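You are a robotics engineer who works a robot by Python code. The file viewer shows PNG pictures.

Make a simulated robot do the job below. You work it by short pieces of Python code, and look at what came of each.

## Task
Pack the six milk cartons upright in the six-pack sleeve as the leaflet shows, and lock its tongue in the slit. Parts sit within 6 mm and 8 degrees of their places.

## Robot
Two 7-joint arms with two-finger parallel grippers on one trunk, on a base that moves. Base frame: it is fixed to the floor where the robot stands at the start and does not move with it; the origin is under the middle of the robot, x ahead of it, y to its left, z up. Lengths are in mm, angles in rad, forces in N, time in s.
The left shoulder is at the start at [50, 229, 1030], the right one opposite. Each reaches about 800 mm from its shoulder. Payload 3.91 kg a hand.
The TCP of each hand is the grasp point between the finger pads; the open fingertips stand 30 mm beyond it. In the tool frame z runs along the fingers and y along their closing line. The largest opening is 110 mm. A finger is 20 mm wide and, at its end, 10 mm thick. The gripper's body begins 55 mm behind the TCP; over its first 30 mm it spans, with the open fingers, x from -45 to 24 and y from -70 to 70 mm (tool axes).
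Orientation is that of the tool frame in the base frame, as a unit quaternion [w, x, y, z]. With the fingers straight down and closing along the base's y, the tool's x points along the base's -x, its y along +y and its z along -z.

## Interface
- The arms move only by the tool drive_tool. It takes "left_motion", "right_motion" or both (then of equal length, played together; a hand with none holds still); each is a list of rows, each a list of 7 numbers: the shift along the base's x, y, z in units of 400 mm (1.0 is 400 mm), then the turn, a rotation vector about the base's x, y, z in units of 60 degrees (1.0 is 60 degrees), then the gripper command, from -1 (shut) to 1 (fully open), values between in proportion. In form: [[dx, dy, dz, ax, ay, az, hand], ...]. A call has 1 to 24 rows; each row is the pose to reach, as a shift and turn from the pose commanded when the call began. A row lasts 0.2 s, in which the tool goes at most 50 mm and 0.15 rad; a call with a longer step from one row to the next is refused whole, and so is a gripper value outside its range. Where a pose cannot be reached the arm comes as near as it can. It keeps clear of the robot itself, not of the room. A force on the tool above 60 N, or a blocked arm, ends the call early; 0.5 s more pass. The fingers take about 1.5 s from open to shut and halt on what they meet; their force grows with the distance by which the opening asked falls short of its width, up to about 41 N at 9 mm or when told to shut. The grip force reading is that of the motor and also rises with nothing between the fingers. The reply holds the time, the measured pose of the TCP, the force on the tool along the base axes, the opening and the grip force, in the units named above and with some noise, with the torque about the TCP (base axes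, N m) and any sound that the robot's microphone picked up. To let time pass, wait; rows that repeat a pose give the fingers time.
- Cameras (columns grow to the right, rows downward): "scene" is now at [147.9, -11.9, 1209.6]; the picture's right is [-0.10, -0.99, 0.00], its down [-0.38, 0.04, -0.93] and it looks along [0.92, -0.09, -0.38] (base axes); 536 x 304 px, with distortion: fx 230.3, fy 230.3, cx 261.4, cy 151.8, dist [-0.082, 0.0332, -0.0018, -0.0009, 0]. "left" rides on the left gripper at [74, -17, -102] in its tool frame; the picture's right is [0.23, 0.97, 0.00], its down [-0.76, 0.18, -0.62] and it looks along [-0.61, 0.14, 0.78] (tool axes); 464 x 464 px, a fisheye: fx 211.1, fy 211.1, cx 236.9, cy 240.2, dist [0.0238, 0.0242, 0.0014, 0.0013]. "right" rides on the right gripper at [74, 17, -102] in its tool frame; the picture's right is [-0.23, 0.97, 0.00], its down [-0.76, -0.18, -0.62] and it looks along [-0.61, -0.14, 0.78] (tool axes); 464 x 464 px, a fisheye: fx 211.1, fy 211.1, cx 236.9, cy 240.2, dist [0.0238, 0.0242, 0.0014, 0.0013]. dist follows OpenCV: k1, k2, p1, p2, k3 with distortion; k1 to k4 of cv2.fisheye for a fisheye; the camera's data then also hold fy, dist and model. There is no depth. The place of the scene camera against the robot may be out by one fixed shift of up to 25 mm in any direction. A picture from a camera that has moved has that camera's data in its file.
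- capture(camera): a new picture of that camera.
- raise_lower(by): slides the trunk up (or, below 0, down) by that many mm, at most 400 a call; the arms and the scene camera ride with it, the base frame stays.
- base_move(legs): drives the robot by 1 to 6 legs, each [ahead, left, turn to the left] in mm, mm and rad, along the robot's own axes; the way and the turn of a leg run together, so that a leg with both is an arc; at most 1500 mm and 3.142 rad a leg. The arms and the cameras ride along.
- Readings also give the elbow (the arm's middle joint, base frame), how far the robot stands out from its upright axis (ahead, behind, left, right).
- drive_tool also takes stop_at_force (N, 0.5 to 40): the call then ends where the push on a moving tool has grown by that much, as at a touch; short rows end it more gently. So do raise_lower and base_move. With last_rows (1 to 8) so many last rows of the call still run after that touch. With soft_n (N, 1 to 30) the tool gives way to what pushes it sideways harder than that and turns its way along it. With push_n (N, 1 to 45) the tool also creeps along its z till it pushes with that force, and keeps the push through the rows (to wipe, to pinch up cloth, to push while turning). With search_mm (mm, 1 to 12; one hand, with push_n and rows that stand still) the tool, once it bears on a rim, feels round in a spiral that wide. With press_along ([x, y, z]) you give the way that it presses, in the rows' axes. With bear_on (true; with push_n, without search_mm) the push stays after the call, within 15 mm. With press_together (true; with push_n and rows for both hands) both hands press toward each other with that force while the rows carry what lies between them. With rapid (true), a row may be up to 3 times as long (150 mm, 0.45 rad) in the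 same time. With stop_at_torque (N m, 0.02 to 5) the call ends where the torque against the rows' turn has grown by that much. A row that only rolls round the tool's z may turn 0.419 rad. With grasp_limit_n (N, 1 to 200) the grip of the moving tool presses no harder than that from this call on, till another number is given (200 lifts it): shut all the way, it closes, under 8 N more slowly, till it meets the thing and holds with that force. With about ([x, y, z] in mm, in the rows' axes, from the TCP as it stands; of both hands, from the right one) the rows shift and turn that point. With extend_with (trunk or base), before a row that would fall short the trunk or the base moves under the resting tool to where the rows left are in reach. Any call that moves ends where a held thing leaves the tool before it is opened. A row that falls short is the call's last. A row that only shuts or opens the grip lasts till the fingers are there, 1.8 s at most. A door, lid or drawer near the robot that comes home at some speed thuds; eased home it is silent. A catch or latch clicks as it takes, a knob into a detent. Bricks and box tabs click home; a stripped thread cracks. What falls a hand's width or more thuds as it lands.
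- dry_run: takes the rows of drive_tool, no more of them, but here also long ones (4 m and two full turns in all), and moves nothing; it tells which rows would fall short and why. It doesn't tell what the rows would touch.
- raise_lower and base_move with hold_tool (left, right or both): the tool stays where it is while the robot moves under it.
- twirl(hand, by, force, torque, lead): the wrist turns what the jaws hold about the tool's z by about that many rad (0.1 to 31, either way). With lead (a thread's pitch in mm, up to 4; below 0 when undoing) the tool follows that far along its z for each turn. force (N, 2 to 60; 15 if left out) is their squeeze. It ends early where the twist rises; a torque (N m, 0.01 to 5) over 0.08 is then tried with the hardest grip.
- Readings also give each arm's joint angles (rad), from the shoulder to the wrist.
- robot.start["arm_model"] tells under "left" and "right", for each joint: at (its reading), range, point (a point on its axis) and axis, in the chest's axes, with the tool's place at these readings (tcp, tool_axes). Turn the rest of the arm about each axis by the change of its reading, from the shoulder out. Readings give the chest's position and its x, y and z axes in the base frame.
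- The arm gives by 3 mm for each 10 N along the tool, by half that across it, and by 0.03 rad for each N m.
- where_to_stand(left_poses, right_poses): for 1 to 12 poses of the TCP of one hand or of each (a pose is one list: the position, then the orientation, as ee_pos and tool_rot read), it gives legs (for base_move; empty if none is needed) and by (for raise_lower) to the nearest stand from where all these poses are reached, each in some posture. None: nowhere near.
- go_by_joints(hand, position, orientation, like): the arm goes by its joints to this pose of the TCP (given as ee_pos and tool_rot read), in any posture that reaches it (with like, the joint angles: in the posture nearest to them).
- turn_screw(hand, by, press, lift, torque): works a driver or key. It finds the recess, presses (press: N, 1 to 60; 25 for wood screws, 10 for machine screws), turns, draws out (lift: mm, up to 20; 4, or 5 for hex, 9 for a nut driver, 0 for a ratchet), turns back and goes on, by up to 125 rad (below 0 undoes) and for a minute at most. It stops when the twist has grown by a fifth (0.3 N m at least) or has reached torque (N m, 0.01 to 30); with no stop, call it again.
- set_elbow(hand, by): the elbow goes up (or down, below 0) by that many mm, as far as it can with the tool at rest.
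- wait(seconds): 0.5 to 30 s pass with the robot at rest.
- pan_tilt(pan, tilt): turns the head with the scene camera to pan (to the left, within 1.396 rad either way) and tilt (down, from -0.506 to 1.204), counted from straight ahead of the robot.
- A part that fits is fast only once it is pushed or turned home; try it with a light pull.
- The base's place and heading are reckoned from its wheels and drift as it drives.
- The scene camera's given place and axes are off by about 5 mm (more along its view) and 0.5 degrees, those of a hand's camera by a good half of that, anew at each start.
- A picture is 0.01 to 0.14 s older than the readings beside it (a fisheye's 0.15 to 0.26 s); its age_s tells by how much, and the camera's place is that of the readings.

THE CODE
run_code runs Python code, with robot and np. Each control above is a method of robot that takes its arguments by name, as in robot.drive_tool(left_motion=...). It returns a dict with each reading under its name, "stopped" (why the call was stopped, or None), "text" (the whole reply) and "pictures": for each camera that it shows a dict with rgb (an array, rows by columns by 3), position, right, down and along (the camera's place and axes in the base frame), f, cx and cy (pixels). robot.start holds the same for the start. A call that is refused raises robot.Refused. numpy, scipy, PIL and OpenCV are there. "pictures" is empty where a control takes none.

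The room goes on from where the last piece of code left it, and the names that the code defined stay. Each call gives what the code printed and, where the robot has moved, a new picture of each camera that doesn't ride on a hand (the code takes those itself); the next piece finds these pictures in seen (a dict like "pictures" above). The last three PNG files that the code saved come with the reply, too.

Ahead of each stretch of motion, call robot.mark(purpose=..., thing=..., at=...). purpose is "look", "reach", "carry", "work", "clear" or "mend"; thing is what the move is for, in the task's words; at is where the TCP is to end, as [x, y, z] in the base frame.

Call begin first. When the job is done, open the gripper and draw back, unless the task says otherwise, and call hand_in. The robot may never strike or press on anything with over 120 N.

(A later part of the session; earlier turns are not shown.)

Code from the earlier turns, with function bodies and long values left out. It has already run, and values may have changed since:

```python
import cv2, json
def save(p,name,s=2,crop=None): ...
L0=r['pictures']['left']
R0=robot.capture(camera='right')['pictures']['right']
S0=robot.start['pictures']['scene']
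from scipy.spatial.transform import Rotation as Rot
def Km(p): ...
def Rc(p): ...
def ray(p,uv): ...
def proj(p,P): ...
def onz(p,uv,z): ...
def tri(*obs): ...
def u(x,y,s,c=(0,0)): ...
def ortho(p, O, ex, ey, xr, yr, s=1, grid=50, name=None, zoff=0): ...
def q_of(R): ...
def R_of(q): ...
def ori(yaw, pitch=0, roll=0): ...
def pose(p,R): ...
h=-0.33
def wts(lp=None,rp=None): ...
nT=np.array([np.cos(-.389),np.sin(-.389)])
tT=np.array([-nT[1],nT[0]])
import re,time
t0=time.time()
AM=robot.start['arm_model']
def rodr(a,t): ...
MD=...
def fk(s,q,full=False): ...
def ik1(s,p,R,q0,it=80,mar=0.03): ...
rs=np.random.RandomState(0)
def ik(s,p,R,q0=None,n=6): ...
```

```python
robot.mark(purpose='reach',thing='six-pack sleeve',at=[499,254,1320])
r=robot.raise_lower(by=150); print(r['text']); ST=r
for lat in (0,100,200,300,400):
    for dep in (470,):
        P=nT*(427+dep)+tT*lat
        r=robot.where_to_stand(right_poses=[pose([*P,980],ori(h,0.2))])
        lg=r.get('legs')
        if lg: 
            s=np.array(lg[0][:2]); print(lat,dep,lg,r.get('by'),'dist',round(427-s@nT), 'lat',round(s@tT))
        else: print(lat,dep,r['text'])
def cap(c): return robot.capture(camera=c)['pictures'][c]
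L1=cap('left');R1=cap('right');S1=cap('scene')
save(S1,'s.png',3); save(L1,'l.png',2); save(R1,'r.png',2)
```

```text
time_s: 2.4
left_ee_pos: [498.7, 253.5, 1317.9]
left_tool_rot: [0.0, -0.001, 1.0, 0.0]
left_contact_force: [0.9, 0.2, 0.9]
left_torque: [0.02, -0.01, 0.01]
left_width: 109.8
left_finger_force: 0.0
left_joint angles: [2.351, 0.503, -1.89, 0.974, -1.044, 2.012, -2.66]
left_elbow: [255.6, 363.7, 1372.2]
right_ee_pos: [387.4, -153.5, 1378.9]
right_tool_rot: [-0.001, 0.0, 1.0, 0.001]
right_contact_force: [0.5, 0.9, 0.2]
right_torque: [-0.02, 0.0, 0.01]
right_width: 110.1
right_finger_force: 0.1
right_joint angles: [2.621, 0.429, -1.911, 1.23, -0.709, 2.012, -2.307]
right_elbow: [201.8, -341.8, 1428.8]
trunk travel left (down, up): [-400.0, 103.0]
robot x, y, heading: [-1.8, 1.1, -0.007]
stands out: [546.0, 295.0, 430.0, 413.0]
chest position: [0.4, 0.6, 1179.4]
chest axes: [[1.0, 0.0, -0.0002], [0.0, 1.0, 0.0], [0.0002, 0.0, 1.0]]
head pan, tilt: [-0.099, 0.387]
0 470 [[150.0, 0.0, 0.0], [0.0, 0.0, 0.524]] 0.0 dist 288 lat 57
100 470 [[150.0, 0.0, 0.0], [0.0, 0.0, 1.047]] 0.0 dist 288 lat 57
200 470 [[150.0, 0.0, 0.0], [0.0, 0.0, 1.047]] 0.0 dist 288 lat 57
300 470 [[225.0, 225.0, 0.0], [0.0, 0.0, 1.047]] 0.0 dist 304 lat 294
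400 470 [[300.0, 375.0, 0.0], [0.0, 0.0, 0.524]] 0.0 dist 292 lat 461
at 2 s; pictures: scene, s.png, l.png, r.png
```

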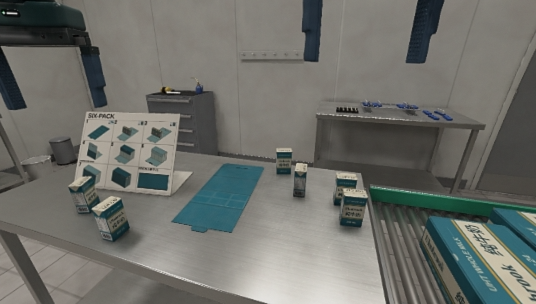

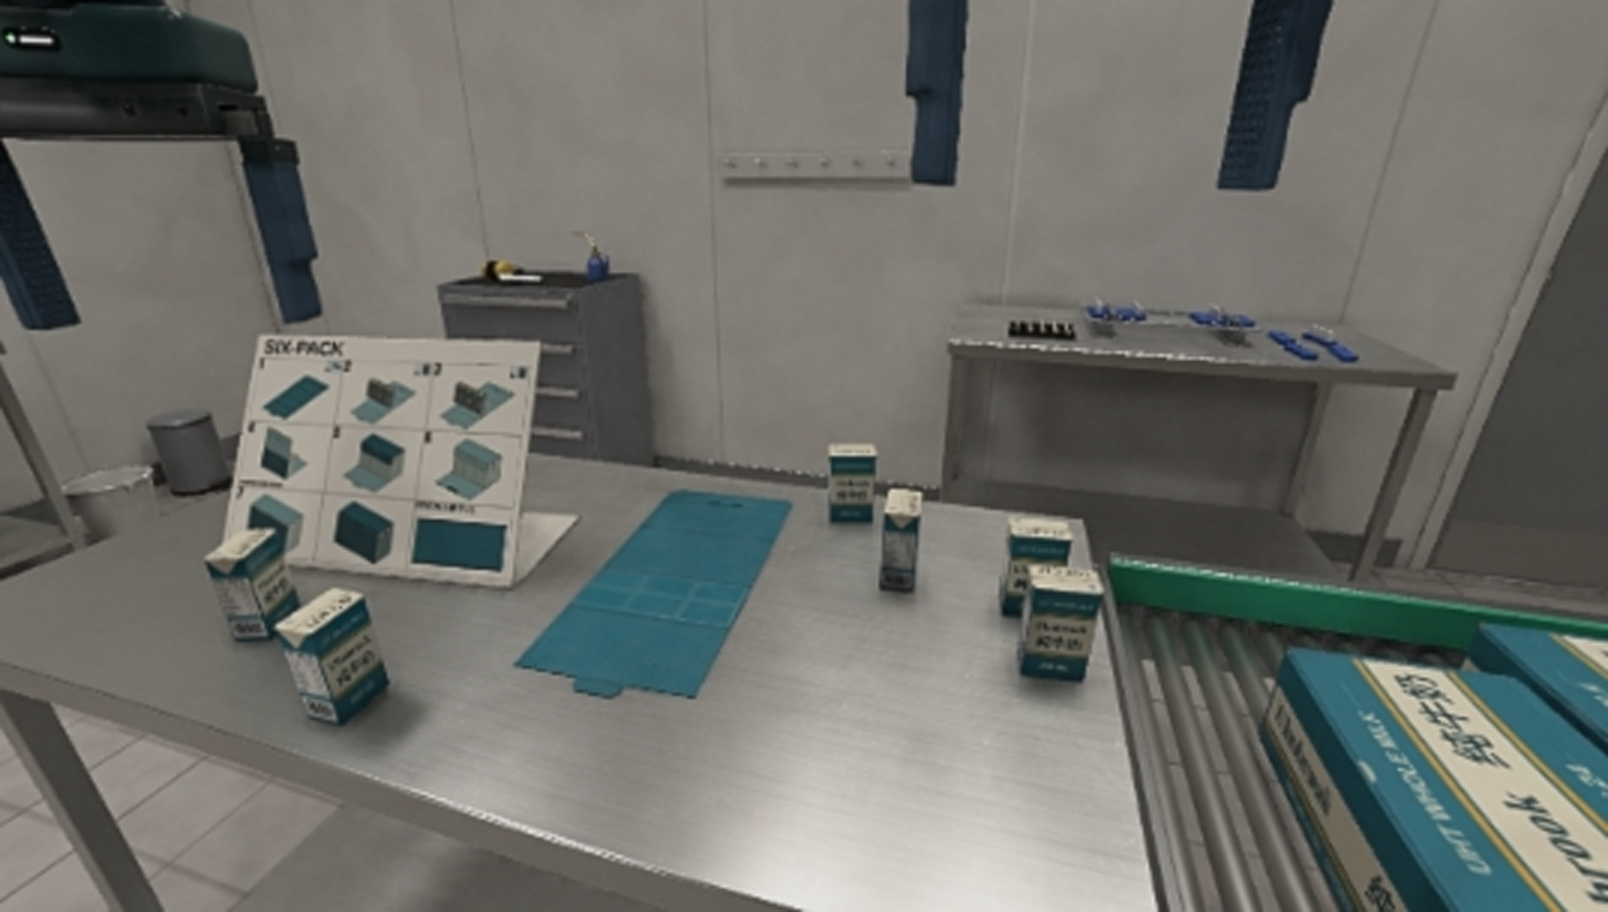

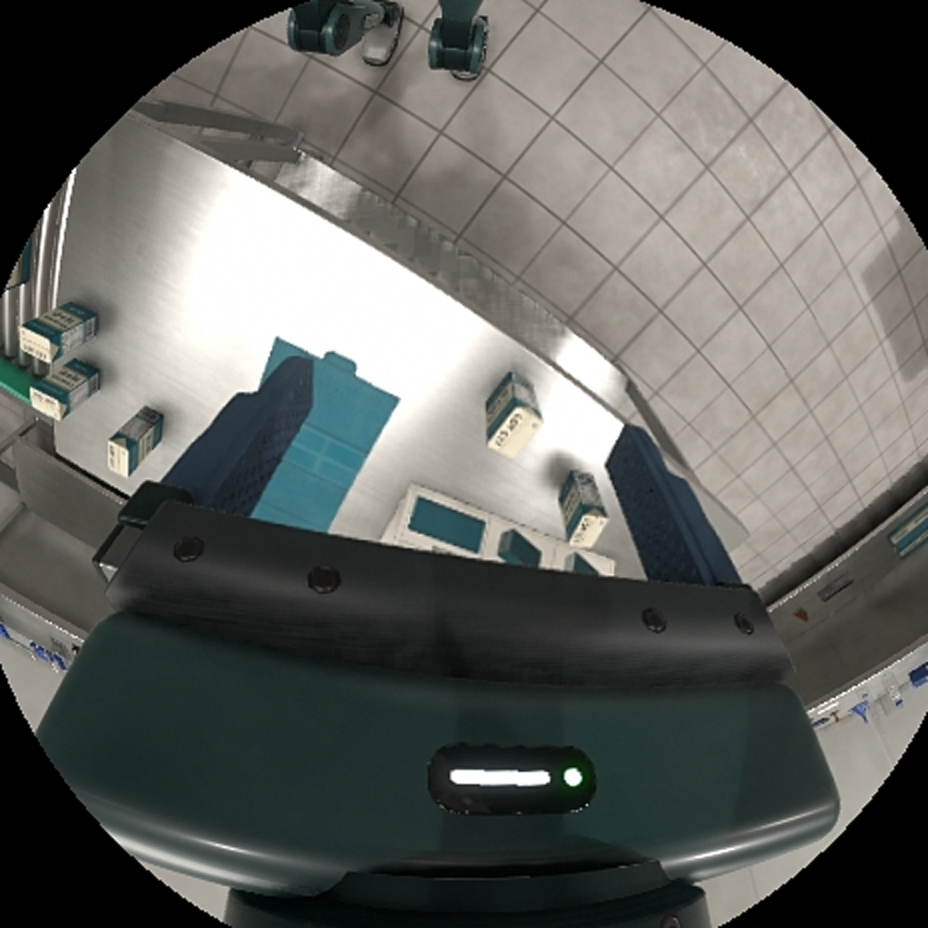

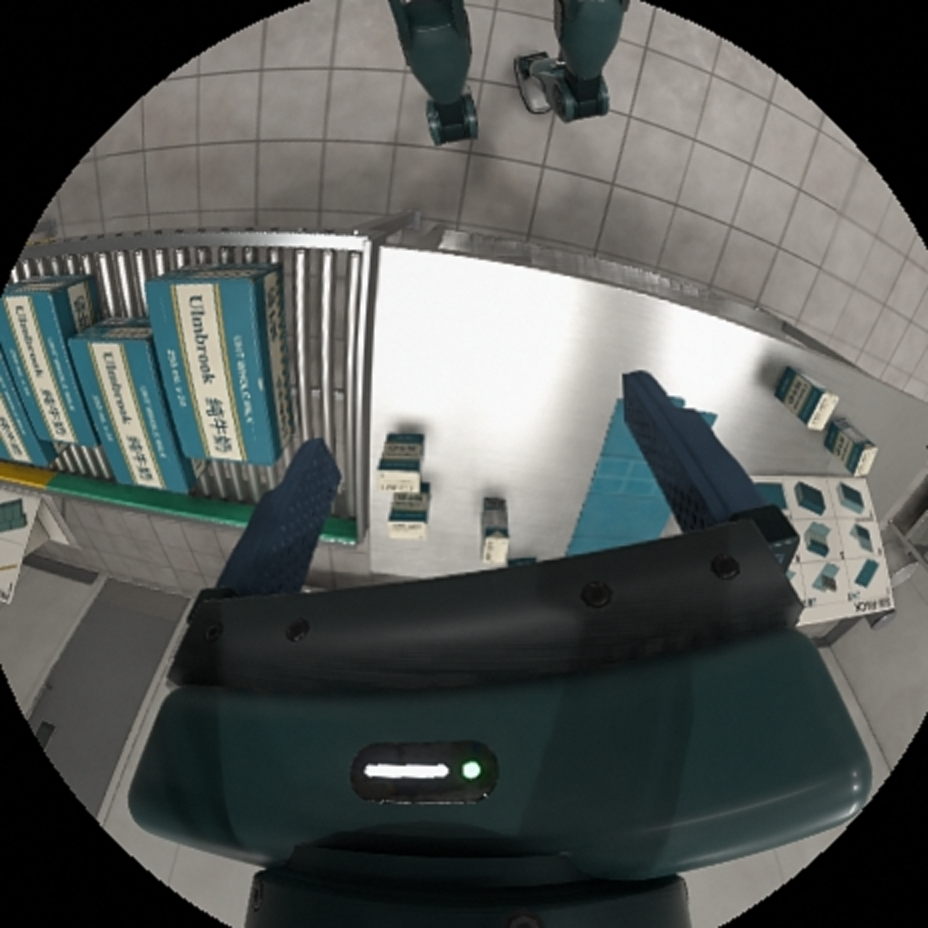

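```python
X,e=tri((L1,u(305,153,2)),(R1,u(443,232,2)),(L0,u(283,148,2)),(R0,u(445,237,2)));print('shelf',X,e,X[:2]@nT-427)
X,e=tri((L1,u(632,380,2)),(R1,u(785,320,2)),(L0,u(638,382,2)),(R0,u(812,338,2)));print('shelf2',X,e,X[:2]@nT-427)
X,e=tri((R1,u(380,246,2)),(R0,u(352,263,2)),(S0,u(1243,838,3)));print('corner',X,e,X[:2]@nT-427)
print('nl',tri((S0,u(487,535,3)),(L0,u(381,461,2)),(R0,u(762,465,2)),(S1,u(514,665,3)),(L1,u(400,399,2)),(R1,u(718,414,2))))
print('nl hands',tri((L0,u(381,461,2)),(R0,u(762,465,2)),(L1,u(400,399,2)),(R1,u(718,414,2))))
print('nr hands',tri((L0,u(224,387,2)),(L1,u(276,337,2)),(R1,u(617,398,2))))
print('nl S',tri((S0,u(487,535,3)),(S1,u(514,665,3))))
ortho(S1,[0,0,910],[1,0,0],[0,1,0],(250,1400),(-550,850),1,100,'o.png')
ortho(R1,[0,0,910],[1,0,0],[0,1,0],(250,1400),(-550,850),1,100,'o2.png')
```

```text
shelf [ 395.8 -237.3  201.7] [array([-0.5,  1. ]), array([ 1.5, -1.3]), array([-1.1,  2.3]), array([-1.4, -2. ])] 29.228486317713305
shelf2 [785.3 770.3 324.6] [array([-3.3, -3.6]), array([-0.1, -1.1]), array([1.6, 7.3]), array([ 0.7, -2.1])] 7.482751043321514
corner [ 350.2 -265.7  911.2] [array([1.6, 0.3]), array([0.8, 0.9]), array([4.9, 1.8])] -2.193604134794896
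nl (array([704.3, 197.9, 914.8]), [array([0.2, 0.6]), array([-1.6,  2. ]), array([0.8, 0.4]), array([0. , 1.9]), array([-0.1,  0.1]), array([ 0.6, -0.1])])
nl hands (array([706.8, 198.9, 908.4]), [array([-0.8,  1.2]), array([-0.2, -0.3]), array([ 0.5, -0.1]), array([-0. , -0.5])])
nr hands (array([648. ,  16.9, 903.8]), [array([-0.6,  0.1]), array([0.6, 0.1]), array([-0.1, -0.1])])
nl S (array([722.8, 204.5, 907. ]), [array([ 0.2, -0. ]), array([-0.2,  0.1])])
at 2 s; pictures: o.png, o2.png
```

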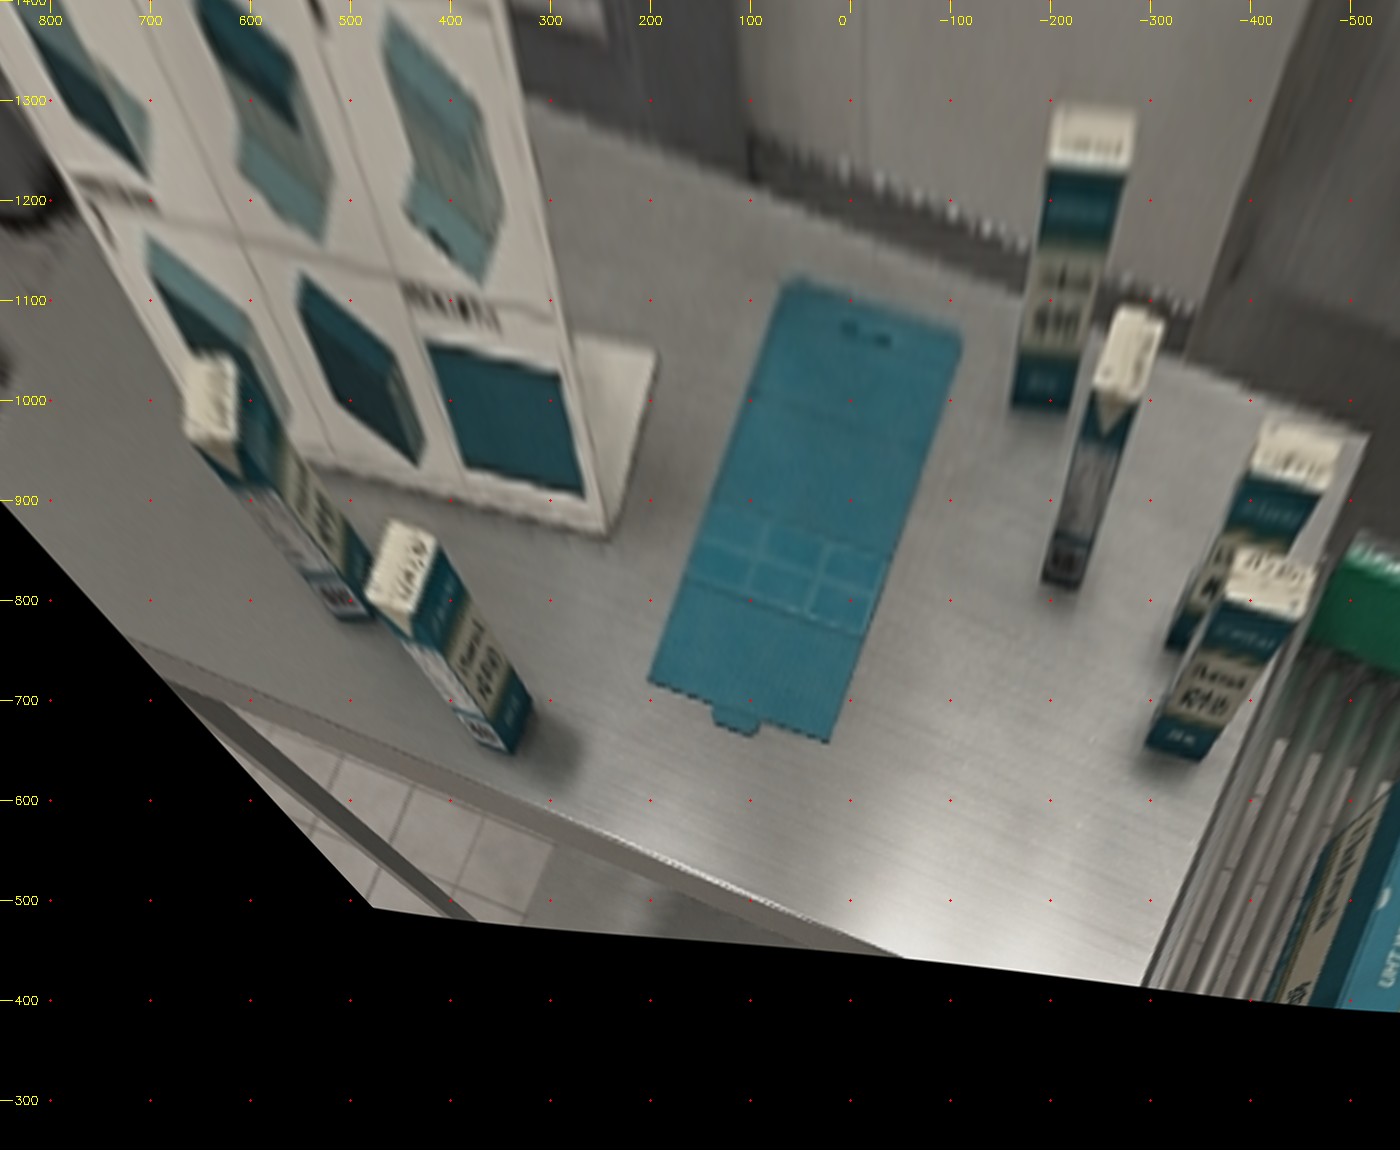

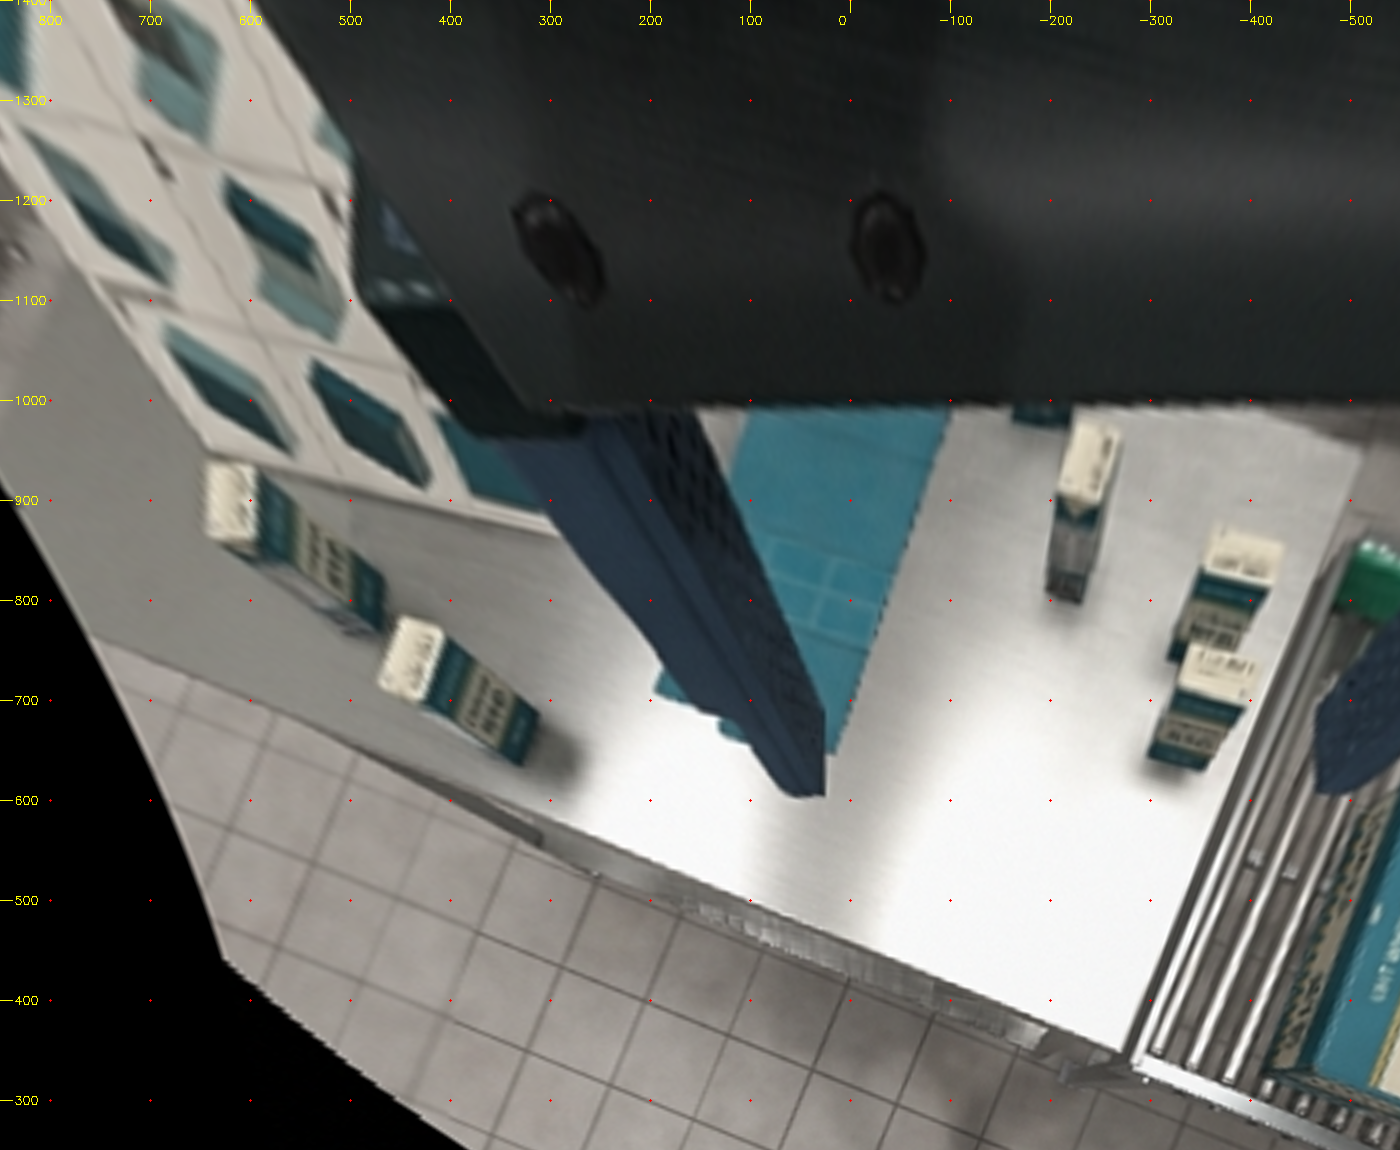

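```python
robot.mark(purpose='reach',thing='six-pack sleeve',at=[752,500,1318])
r=robot.base_move(legs=[[252,248,0]]); print(r['text']); ST=r
r=robot.pan_tilt(pan=-0.25,tilt=0.75); print(r['text']); ST=r
L2=cap('left');R2=cap('right');S2=cap('scene')
save(S2,'s.png',3); save(L2,'l.png',2); save(R2,'r.png',2)
```

```text
time_s: 5.5
left_ee_pos: [749.6, 502.4, 1318.9]
left_tool_rot: [0.0, -0.001, 1.0, 0.0]
left_contact_force: [-0.3, -0.7, 1.3]
left_torque: [-0.01, -0.03, -0.02]
left_width: 109.8
left_finger_force: 0.1
left_joint angles: [2.351, 0.501, -1.89, 0.97, -1.044, 2.014, -2.663]
left_elbow: [504.7, 610.8, 1369.8]
right_ee_pos: [638.5, 93.9, 1380.7]
right_tool_rot: [0.0, 0.001, 1.0, 0.001]
right_contact_force: [-0.2, 1.4, 0.0]
right_torque: [0.0, -0.05, -0.01]
right_width: 110.1
right_finger_force: 0.1
right_joint angles: [2.623, 0.429, -1.911, 1.229, -0.709, 2.014, -2.309]
right_elbow: [447.2, -91.5, 1429.7]
trunk travel left (down, up): [-399.0, 104.0]
robot x, y, heading: [253.3, 248.4, -0.004]
stands out: [546.0, 295.0, 429.0, 413.0]
chest position: [251.3, 249.2, 1179.5]
chest axes: [[1.0, -0.0017, -0.0002], [0.0017, 1.0, 0.0], [0.0002, 0.0, 1.0]]
head pan, tilt: [-0.099, 0.387]
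time_s: 6.7
left_ee_pos: [749.6, 502.7, 1319.1]
left_tool_rot: [0.0, -0.001, 1.0, 0.0]
left_contact_force: [0.0, 0.0, 0.1]
left_torque: [-0.05, -0.05, 0.0]
left_width: 109.8
left_finger_force: 0.0
left_joint angles: [2.351, 0.501, -1.89, 0.969, -1.044, 2.014, -2.663]
left_elbow: [504.7, 610.8, 1369.8]
right_ee_pos: [638.5, 94.1, 1380.8]
right_tool_rot: [0.0, 0.001, 1.0, 0.001]
right_contact_force: [0.0, -0.7, -0.3]
right_torque: [0.0, 0.0, -0.03]
right_width: 110.1
right_finger_force: 0.0
right_joint angles: [2.623, 0.429, -1.911, 1.229, -0.709, 2.014, -2.309]
right_elbow: [447.2, -91.5, 1429.7]
trunk travel left (down, up): [-399.0, 104.0]
robot x, y, heading: [253.5, 248.6, -0.004]
stands out: [546.0, 295.0, 429.0, 413.0]
chest position: [251.3, 249.4, 1179.5]
chest axes: [[1.0, -0.0017, 0.0], [0.0017, 1.0, 0.0], [0.0, 0.0, 1.0]]
head pan, tilt: [-0.248, 0.749]
at 7 s; pictures: scene, s.png, l.png, r.png
```

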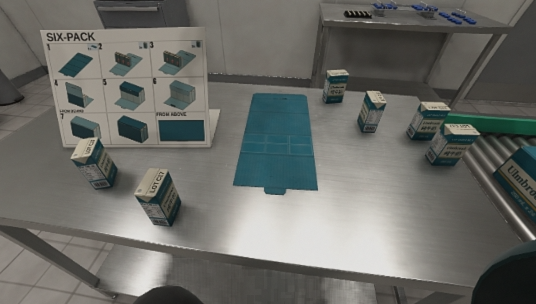

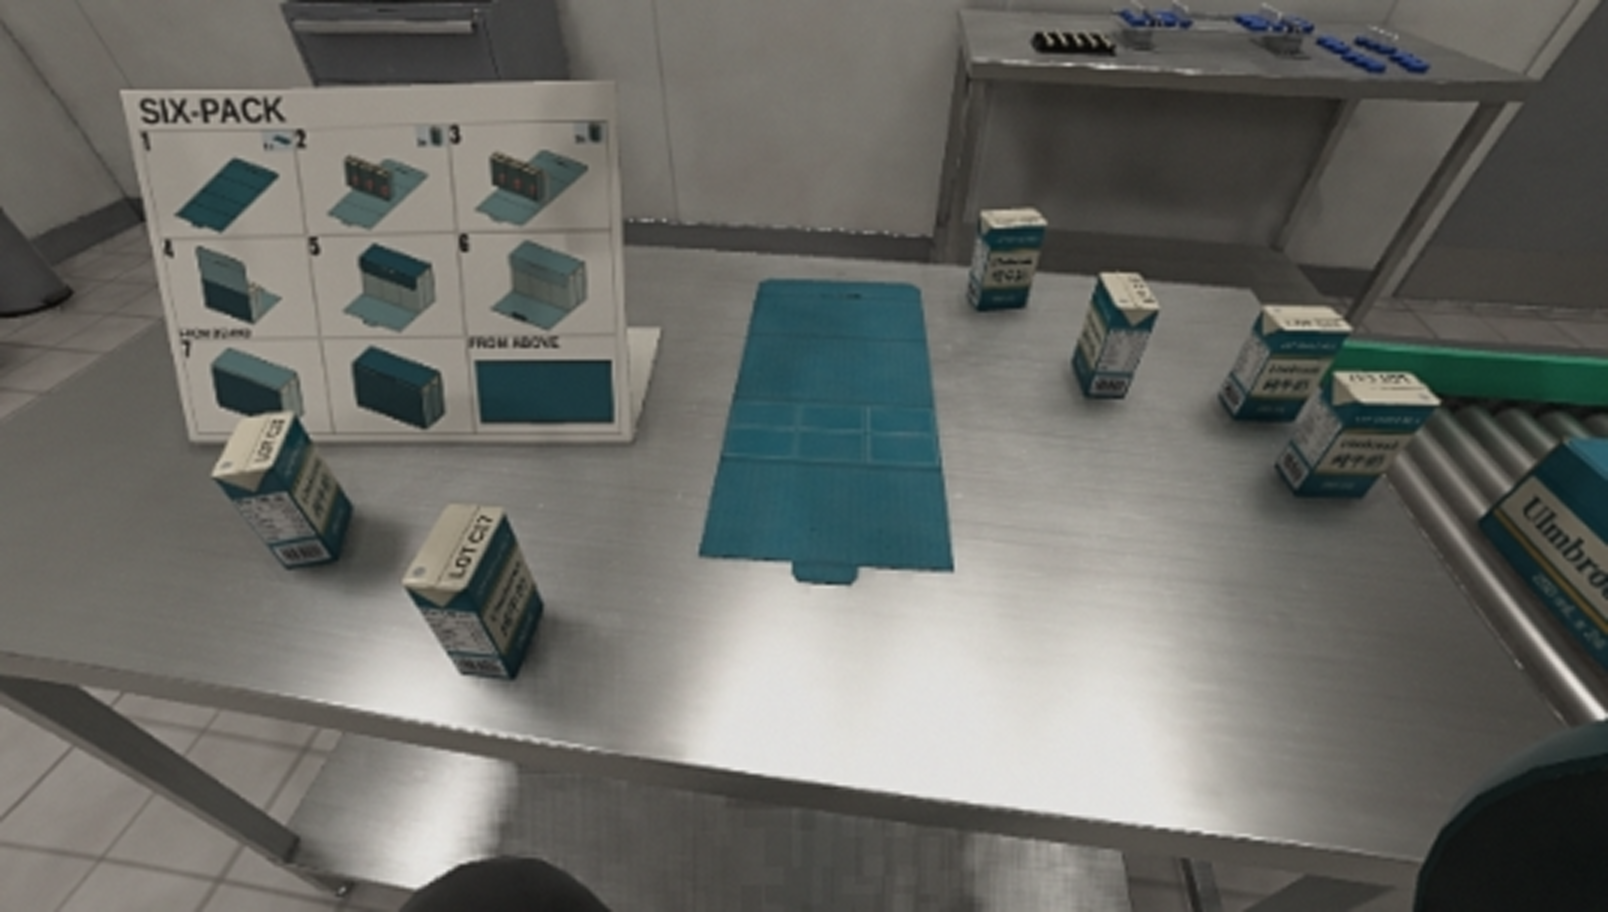

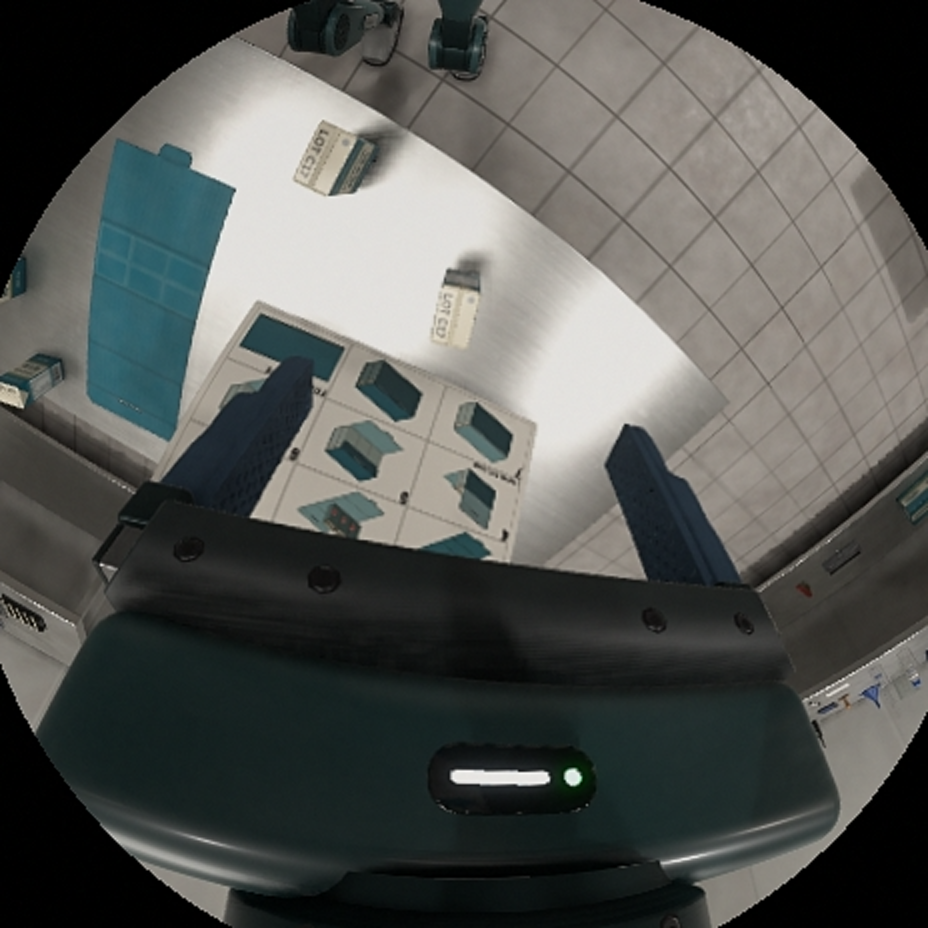

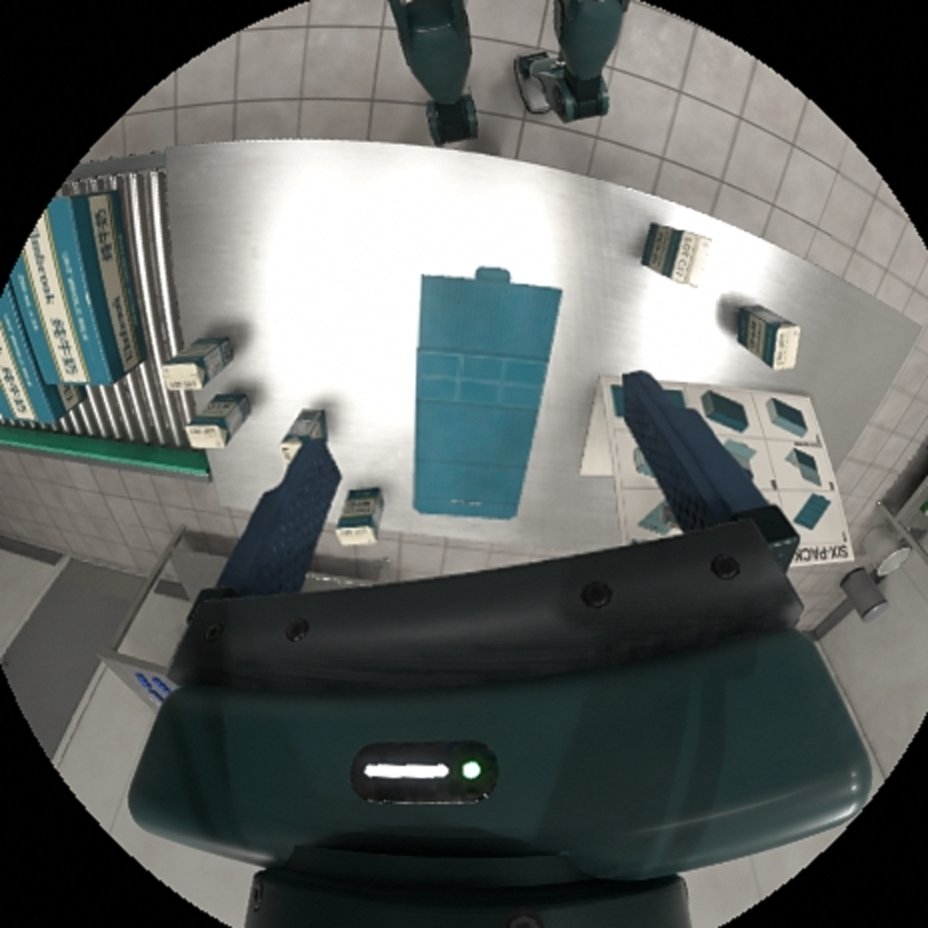

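```python
def capn(c,n=6):
    ps=[cap(c) for i in range(n)]; p=dict(ps[-1]); p['rgb']=np.mean([q['rgb'].astype(float) for q in ps],0).round().astype(np.uint8); return p
S2=capn('scene',8); R2=capn('right',4); L2=capn('left',4)
save(S2,'s.png',8,(35,20,215,150))
ortho(S2,[687,111,908],[np.cos(h),np.sin(h),0],[-np.sin(h),np.cos(h),0],(-50,460),(-150,150),2.5,50,'o.png')
ortho(R2,[687,111,908],[np.cos(h),np.sin(h),0],[-np.sin(h),np.cos(h),0],(-50,460),(-150,150),2.5,50,'o2.png')
```

```text
at 7 s; pictures: s.png, o.png, o2.png
```

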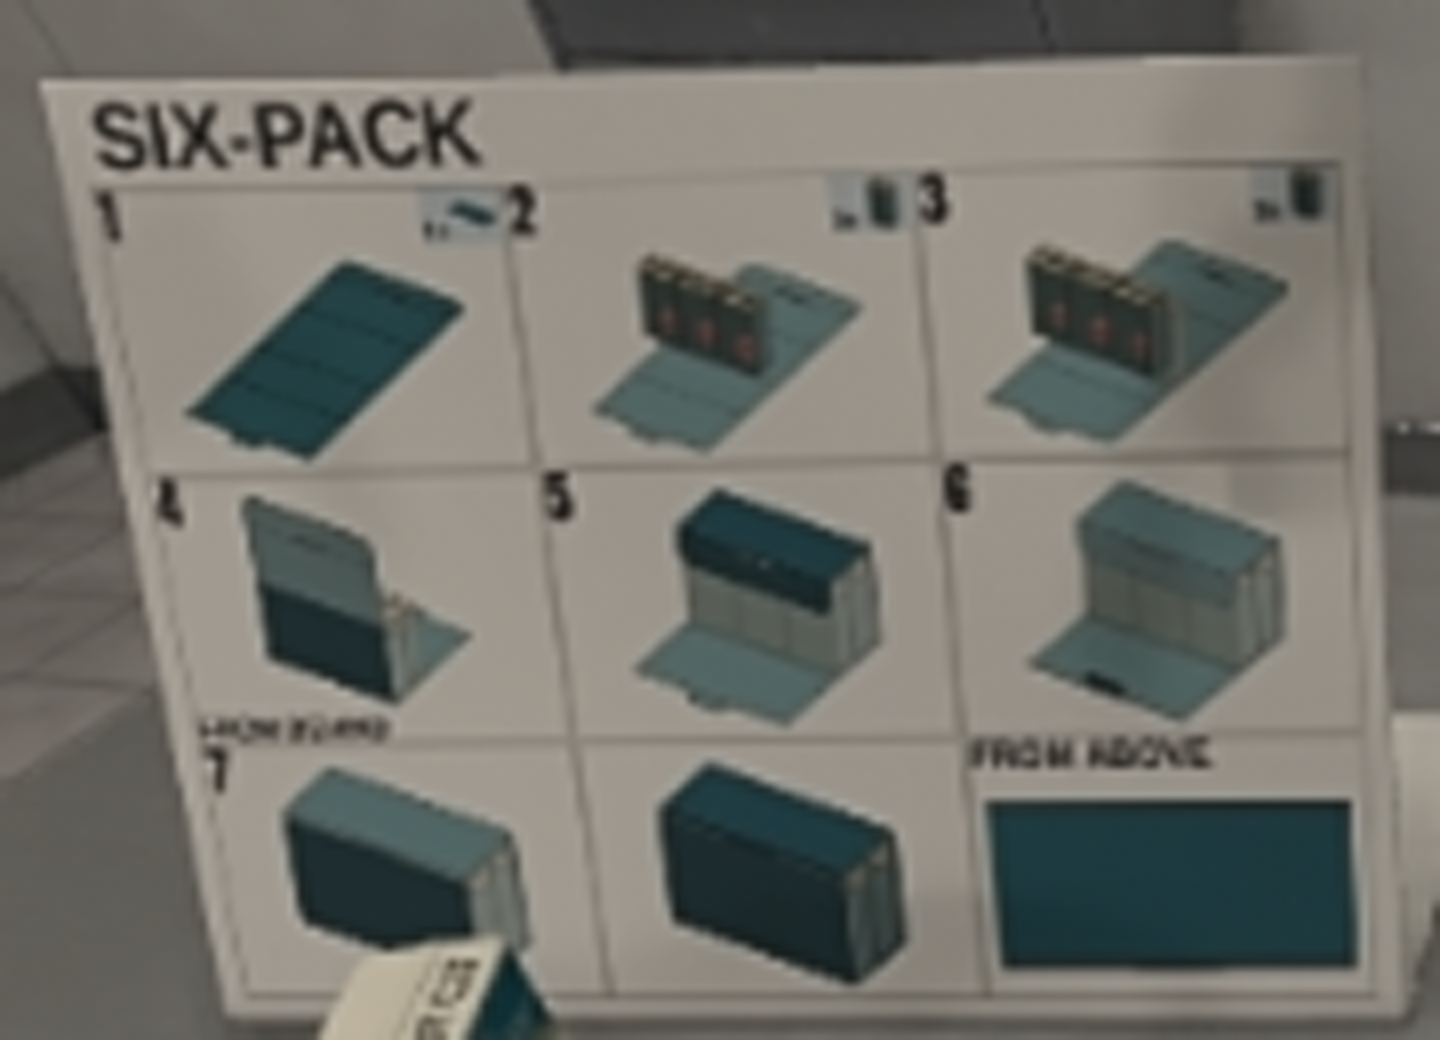

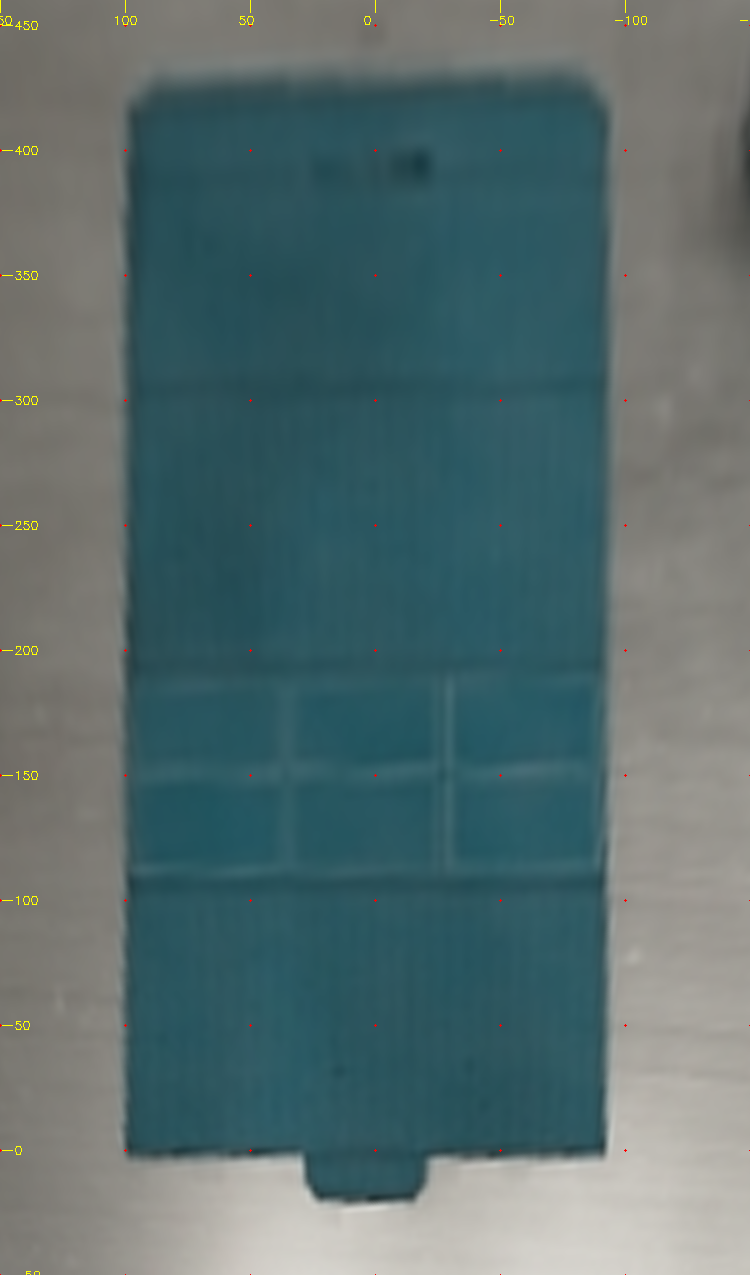

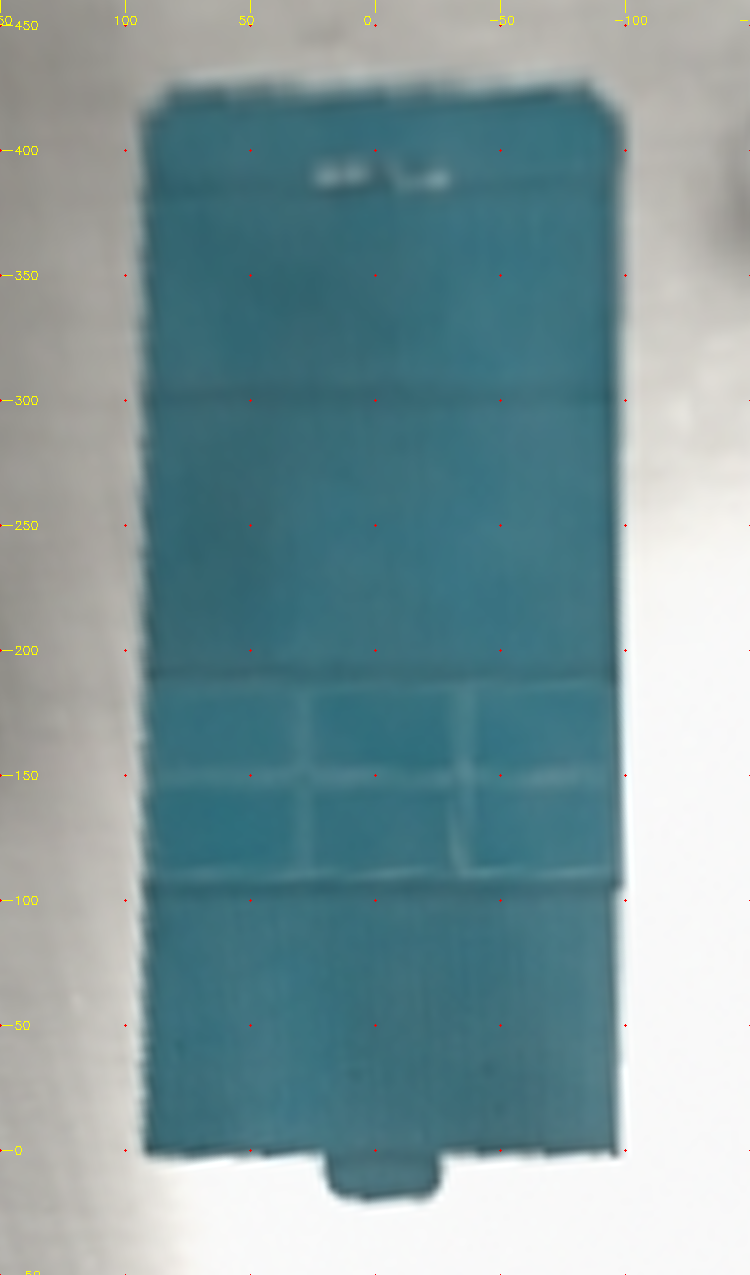

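```python
for n,obs in dict(nl=((S2,u(699,555,3)),(L2,u(236,188,2)),(R2,u(562,289,2))),
                  nr=((S2,u(954,571,3)),(L2,u(117,139,2)),(R2,u(422,275,2))),
                  tabL=((L2,u(729,404,2)),(R2,u(922,325,2))),
                  ).items(): print(n,tri(*obs), tri(*obs[-2:]))
n3=np.r_[nT,0]; t3=np.r_[tT,0]; O3=np.r_[nT*427,906]
ortho(S2,O3,n3,t3,(-100,700),(-200,1000),1.2,50,'o.png')
ortho(R2,O3,n3,t3,(-100,700),(-200,1000),1.2,50,'o2.png')
ortho(L2,O3,n3,t3,(-100,700),(-200,1000),1.2,50,'o3.png')
```

```text
nl (array([711. , 203. , 912.5]), [array([1.3, 0.8]), array([-1.1,  1.8]), array([ 1.5, -1.2])]) (array([711. , 200.5, 905.8]), [array([-0.7,  1.6]), array([ 0.1, -1.5])])
nr (array([650.1,  24.9, 914.5]), [array([1.2, 0.1]), array([-0.5,  1.9]), array([ 0.9, -1.7])]) (array([649.7,  22.4, 912.1]), [array([-0.6,  1.8]), array([ 0. , -1.8])])
tabL (array([846.1, 935.3, 891.4]), [array([ 0.1, -0.1]), array([-0. ,  0.1])]) (array([846.1, 935.3, 891.4]), [array([ 0.1, -0.1]), array([-0. ,  0.1])])
at 7 s; pictures: o.png, o2.png, o3.png
```

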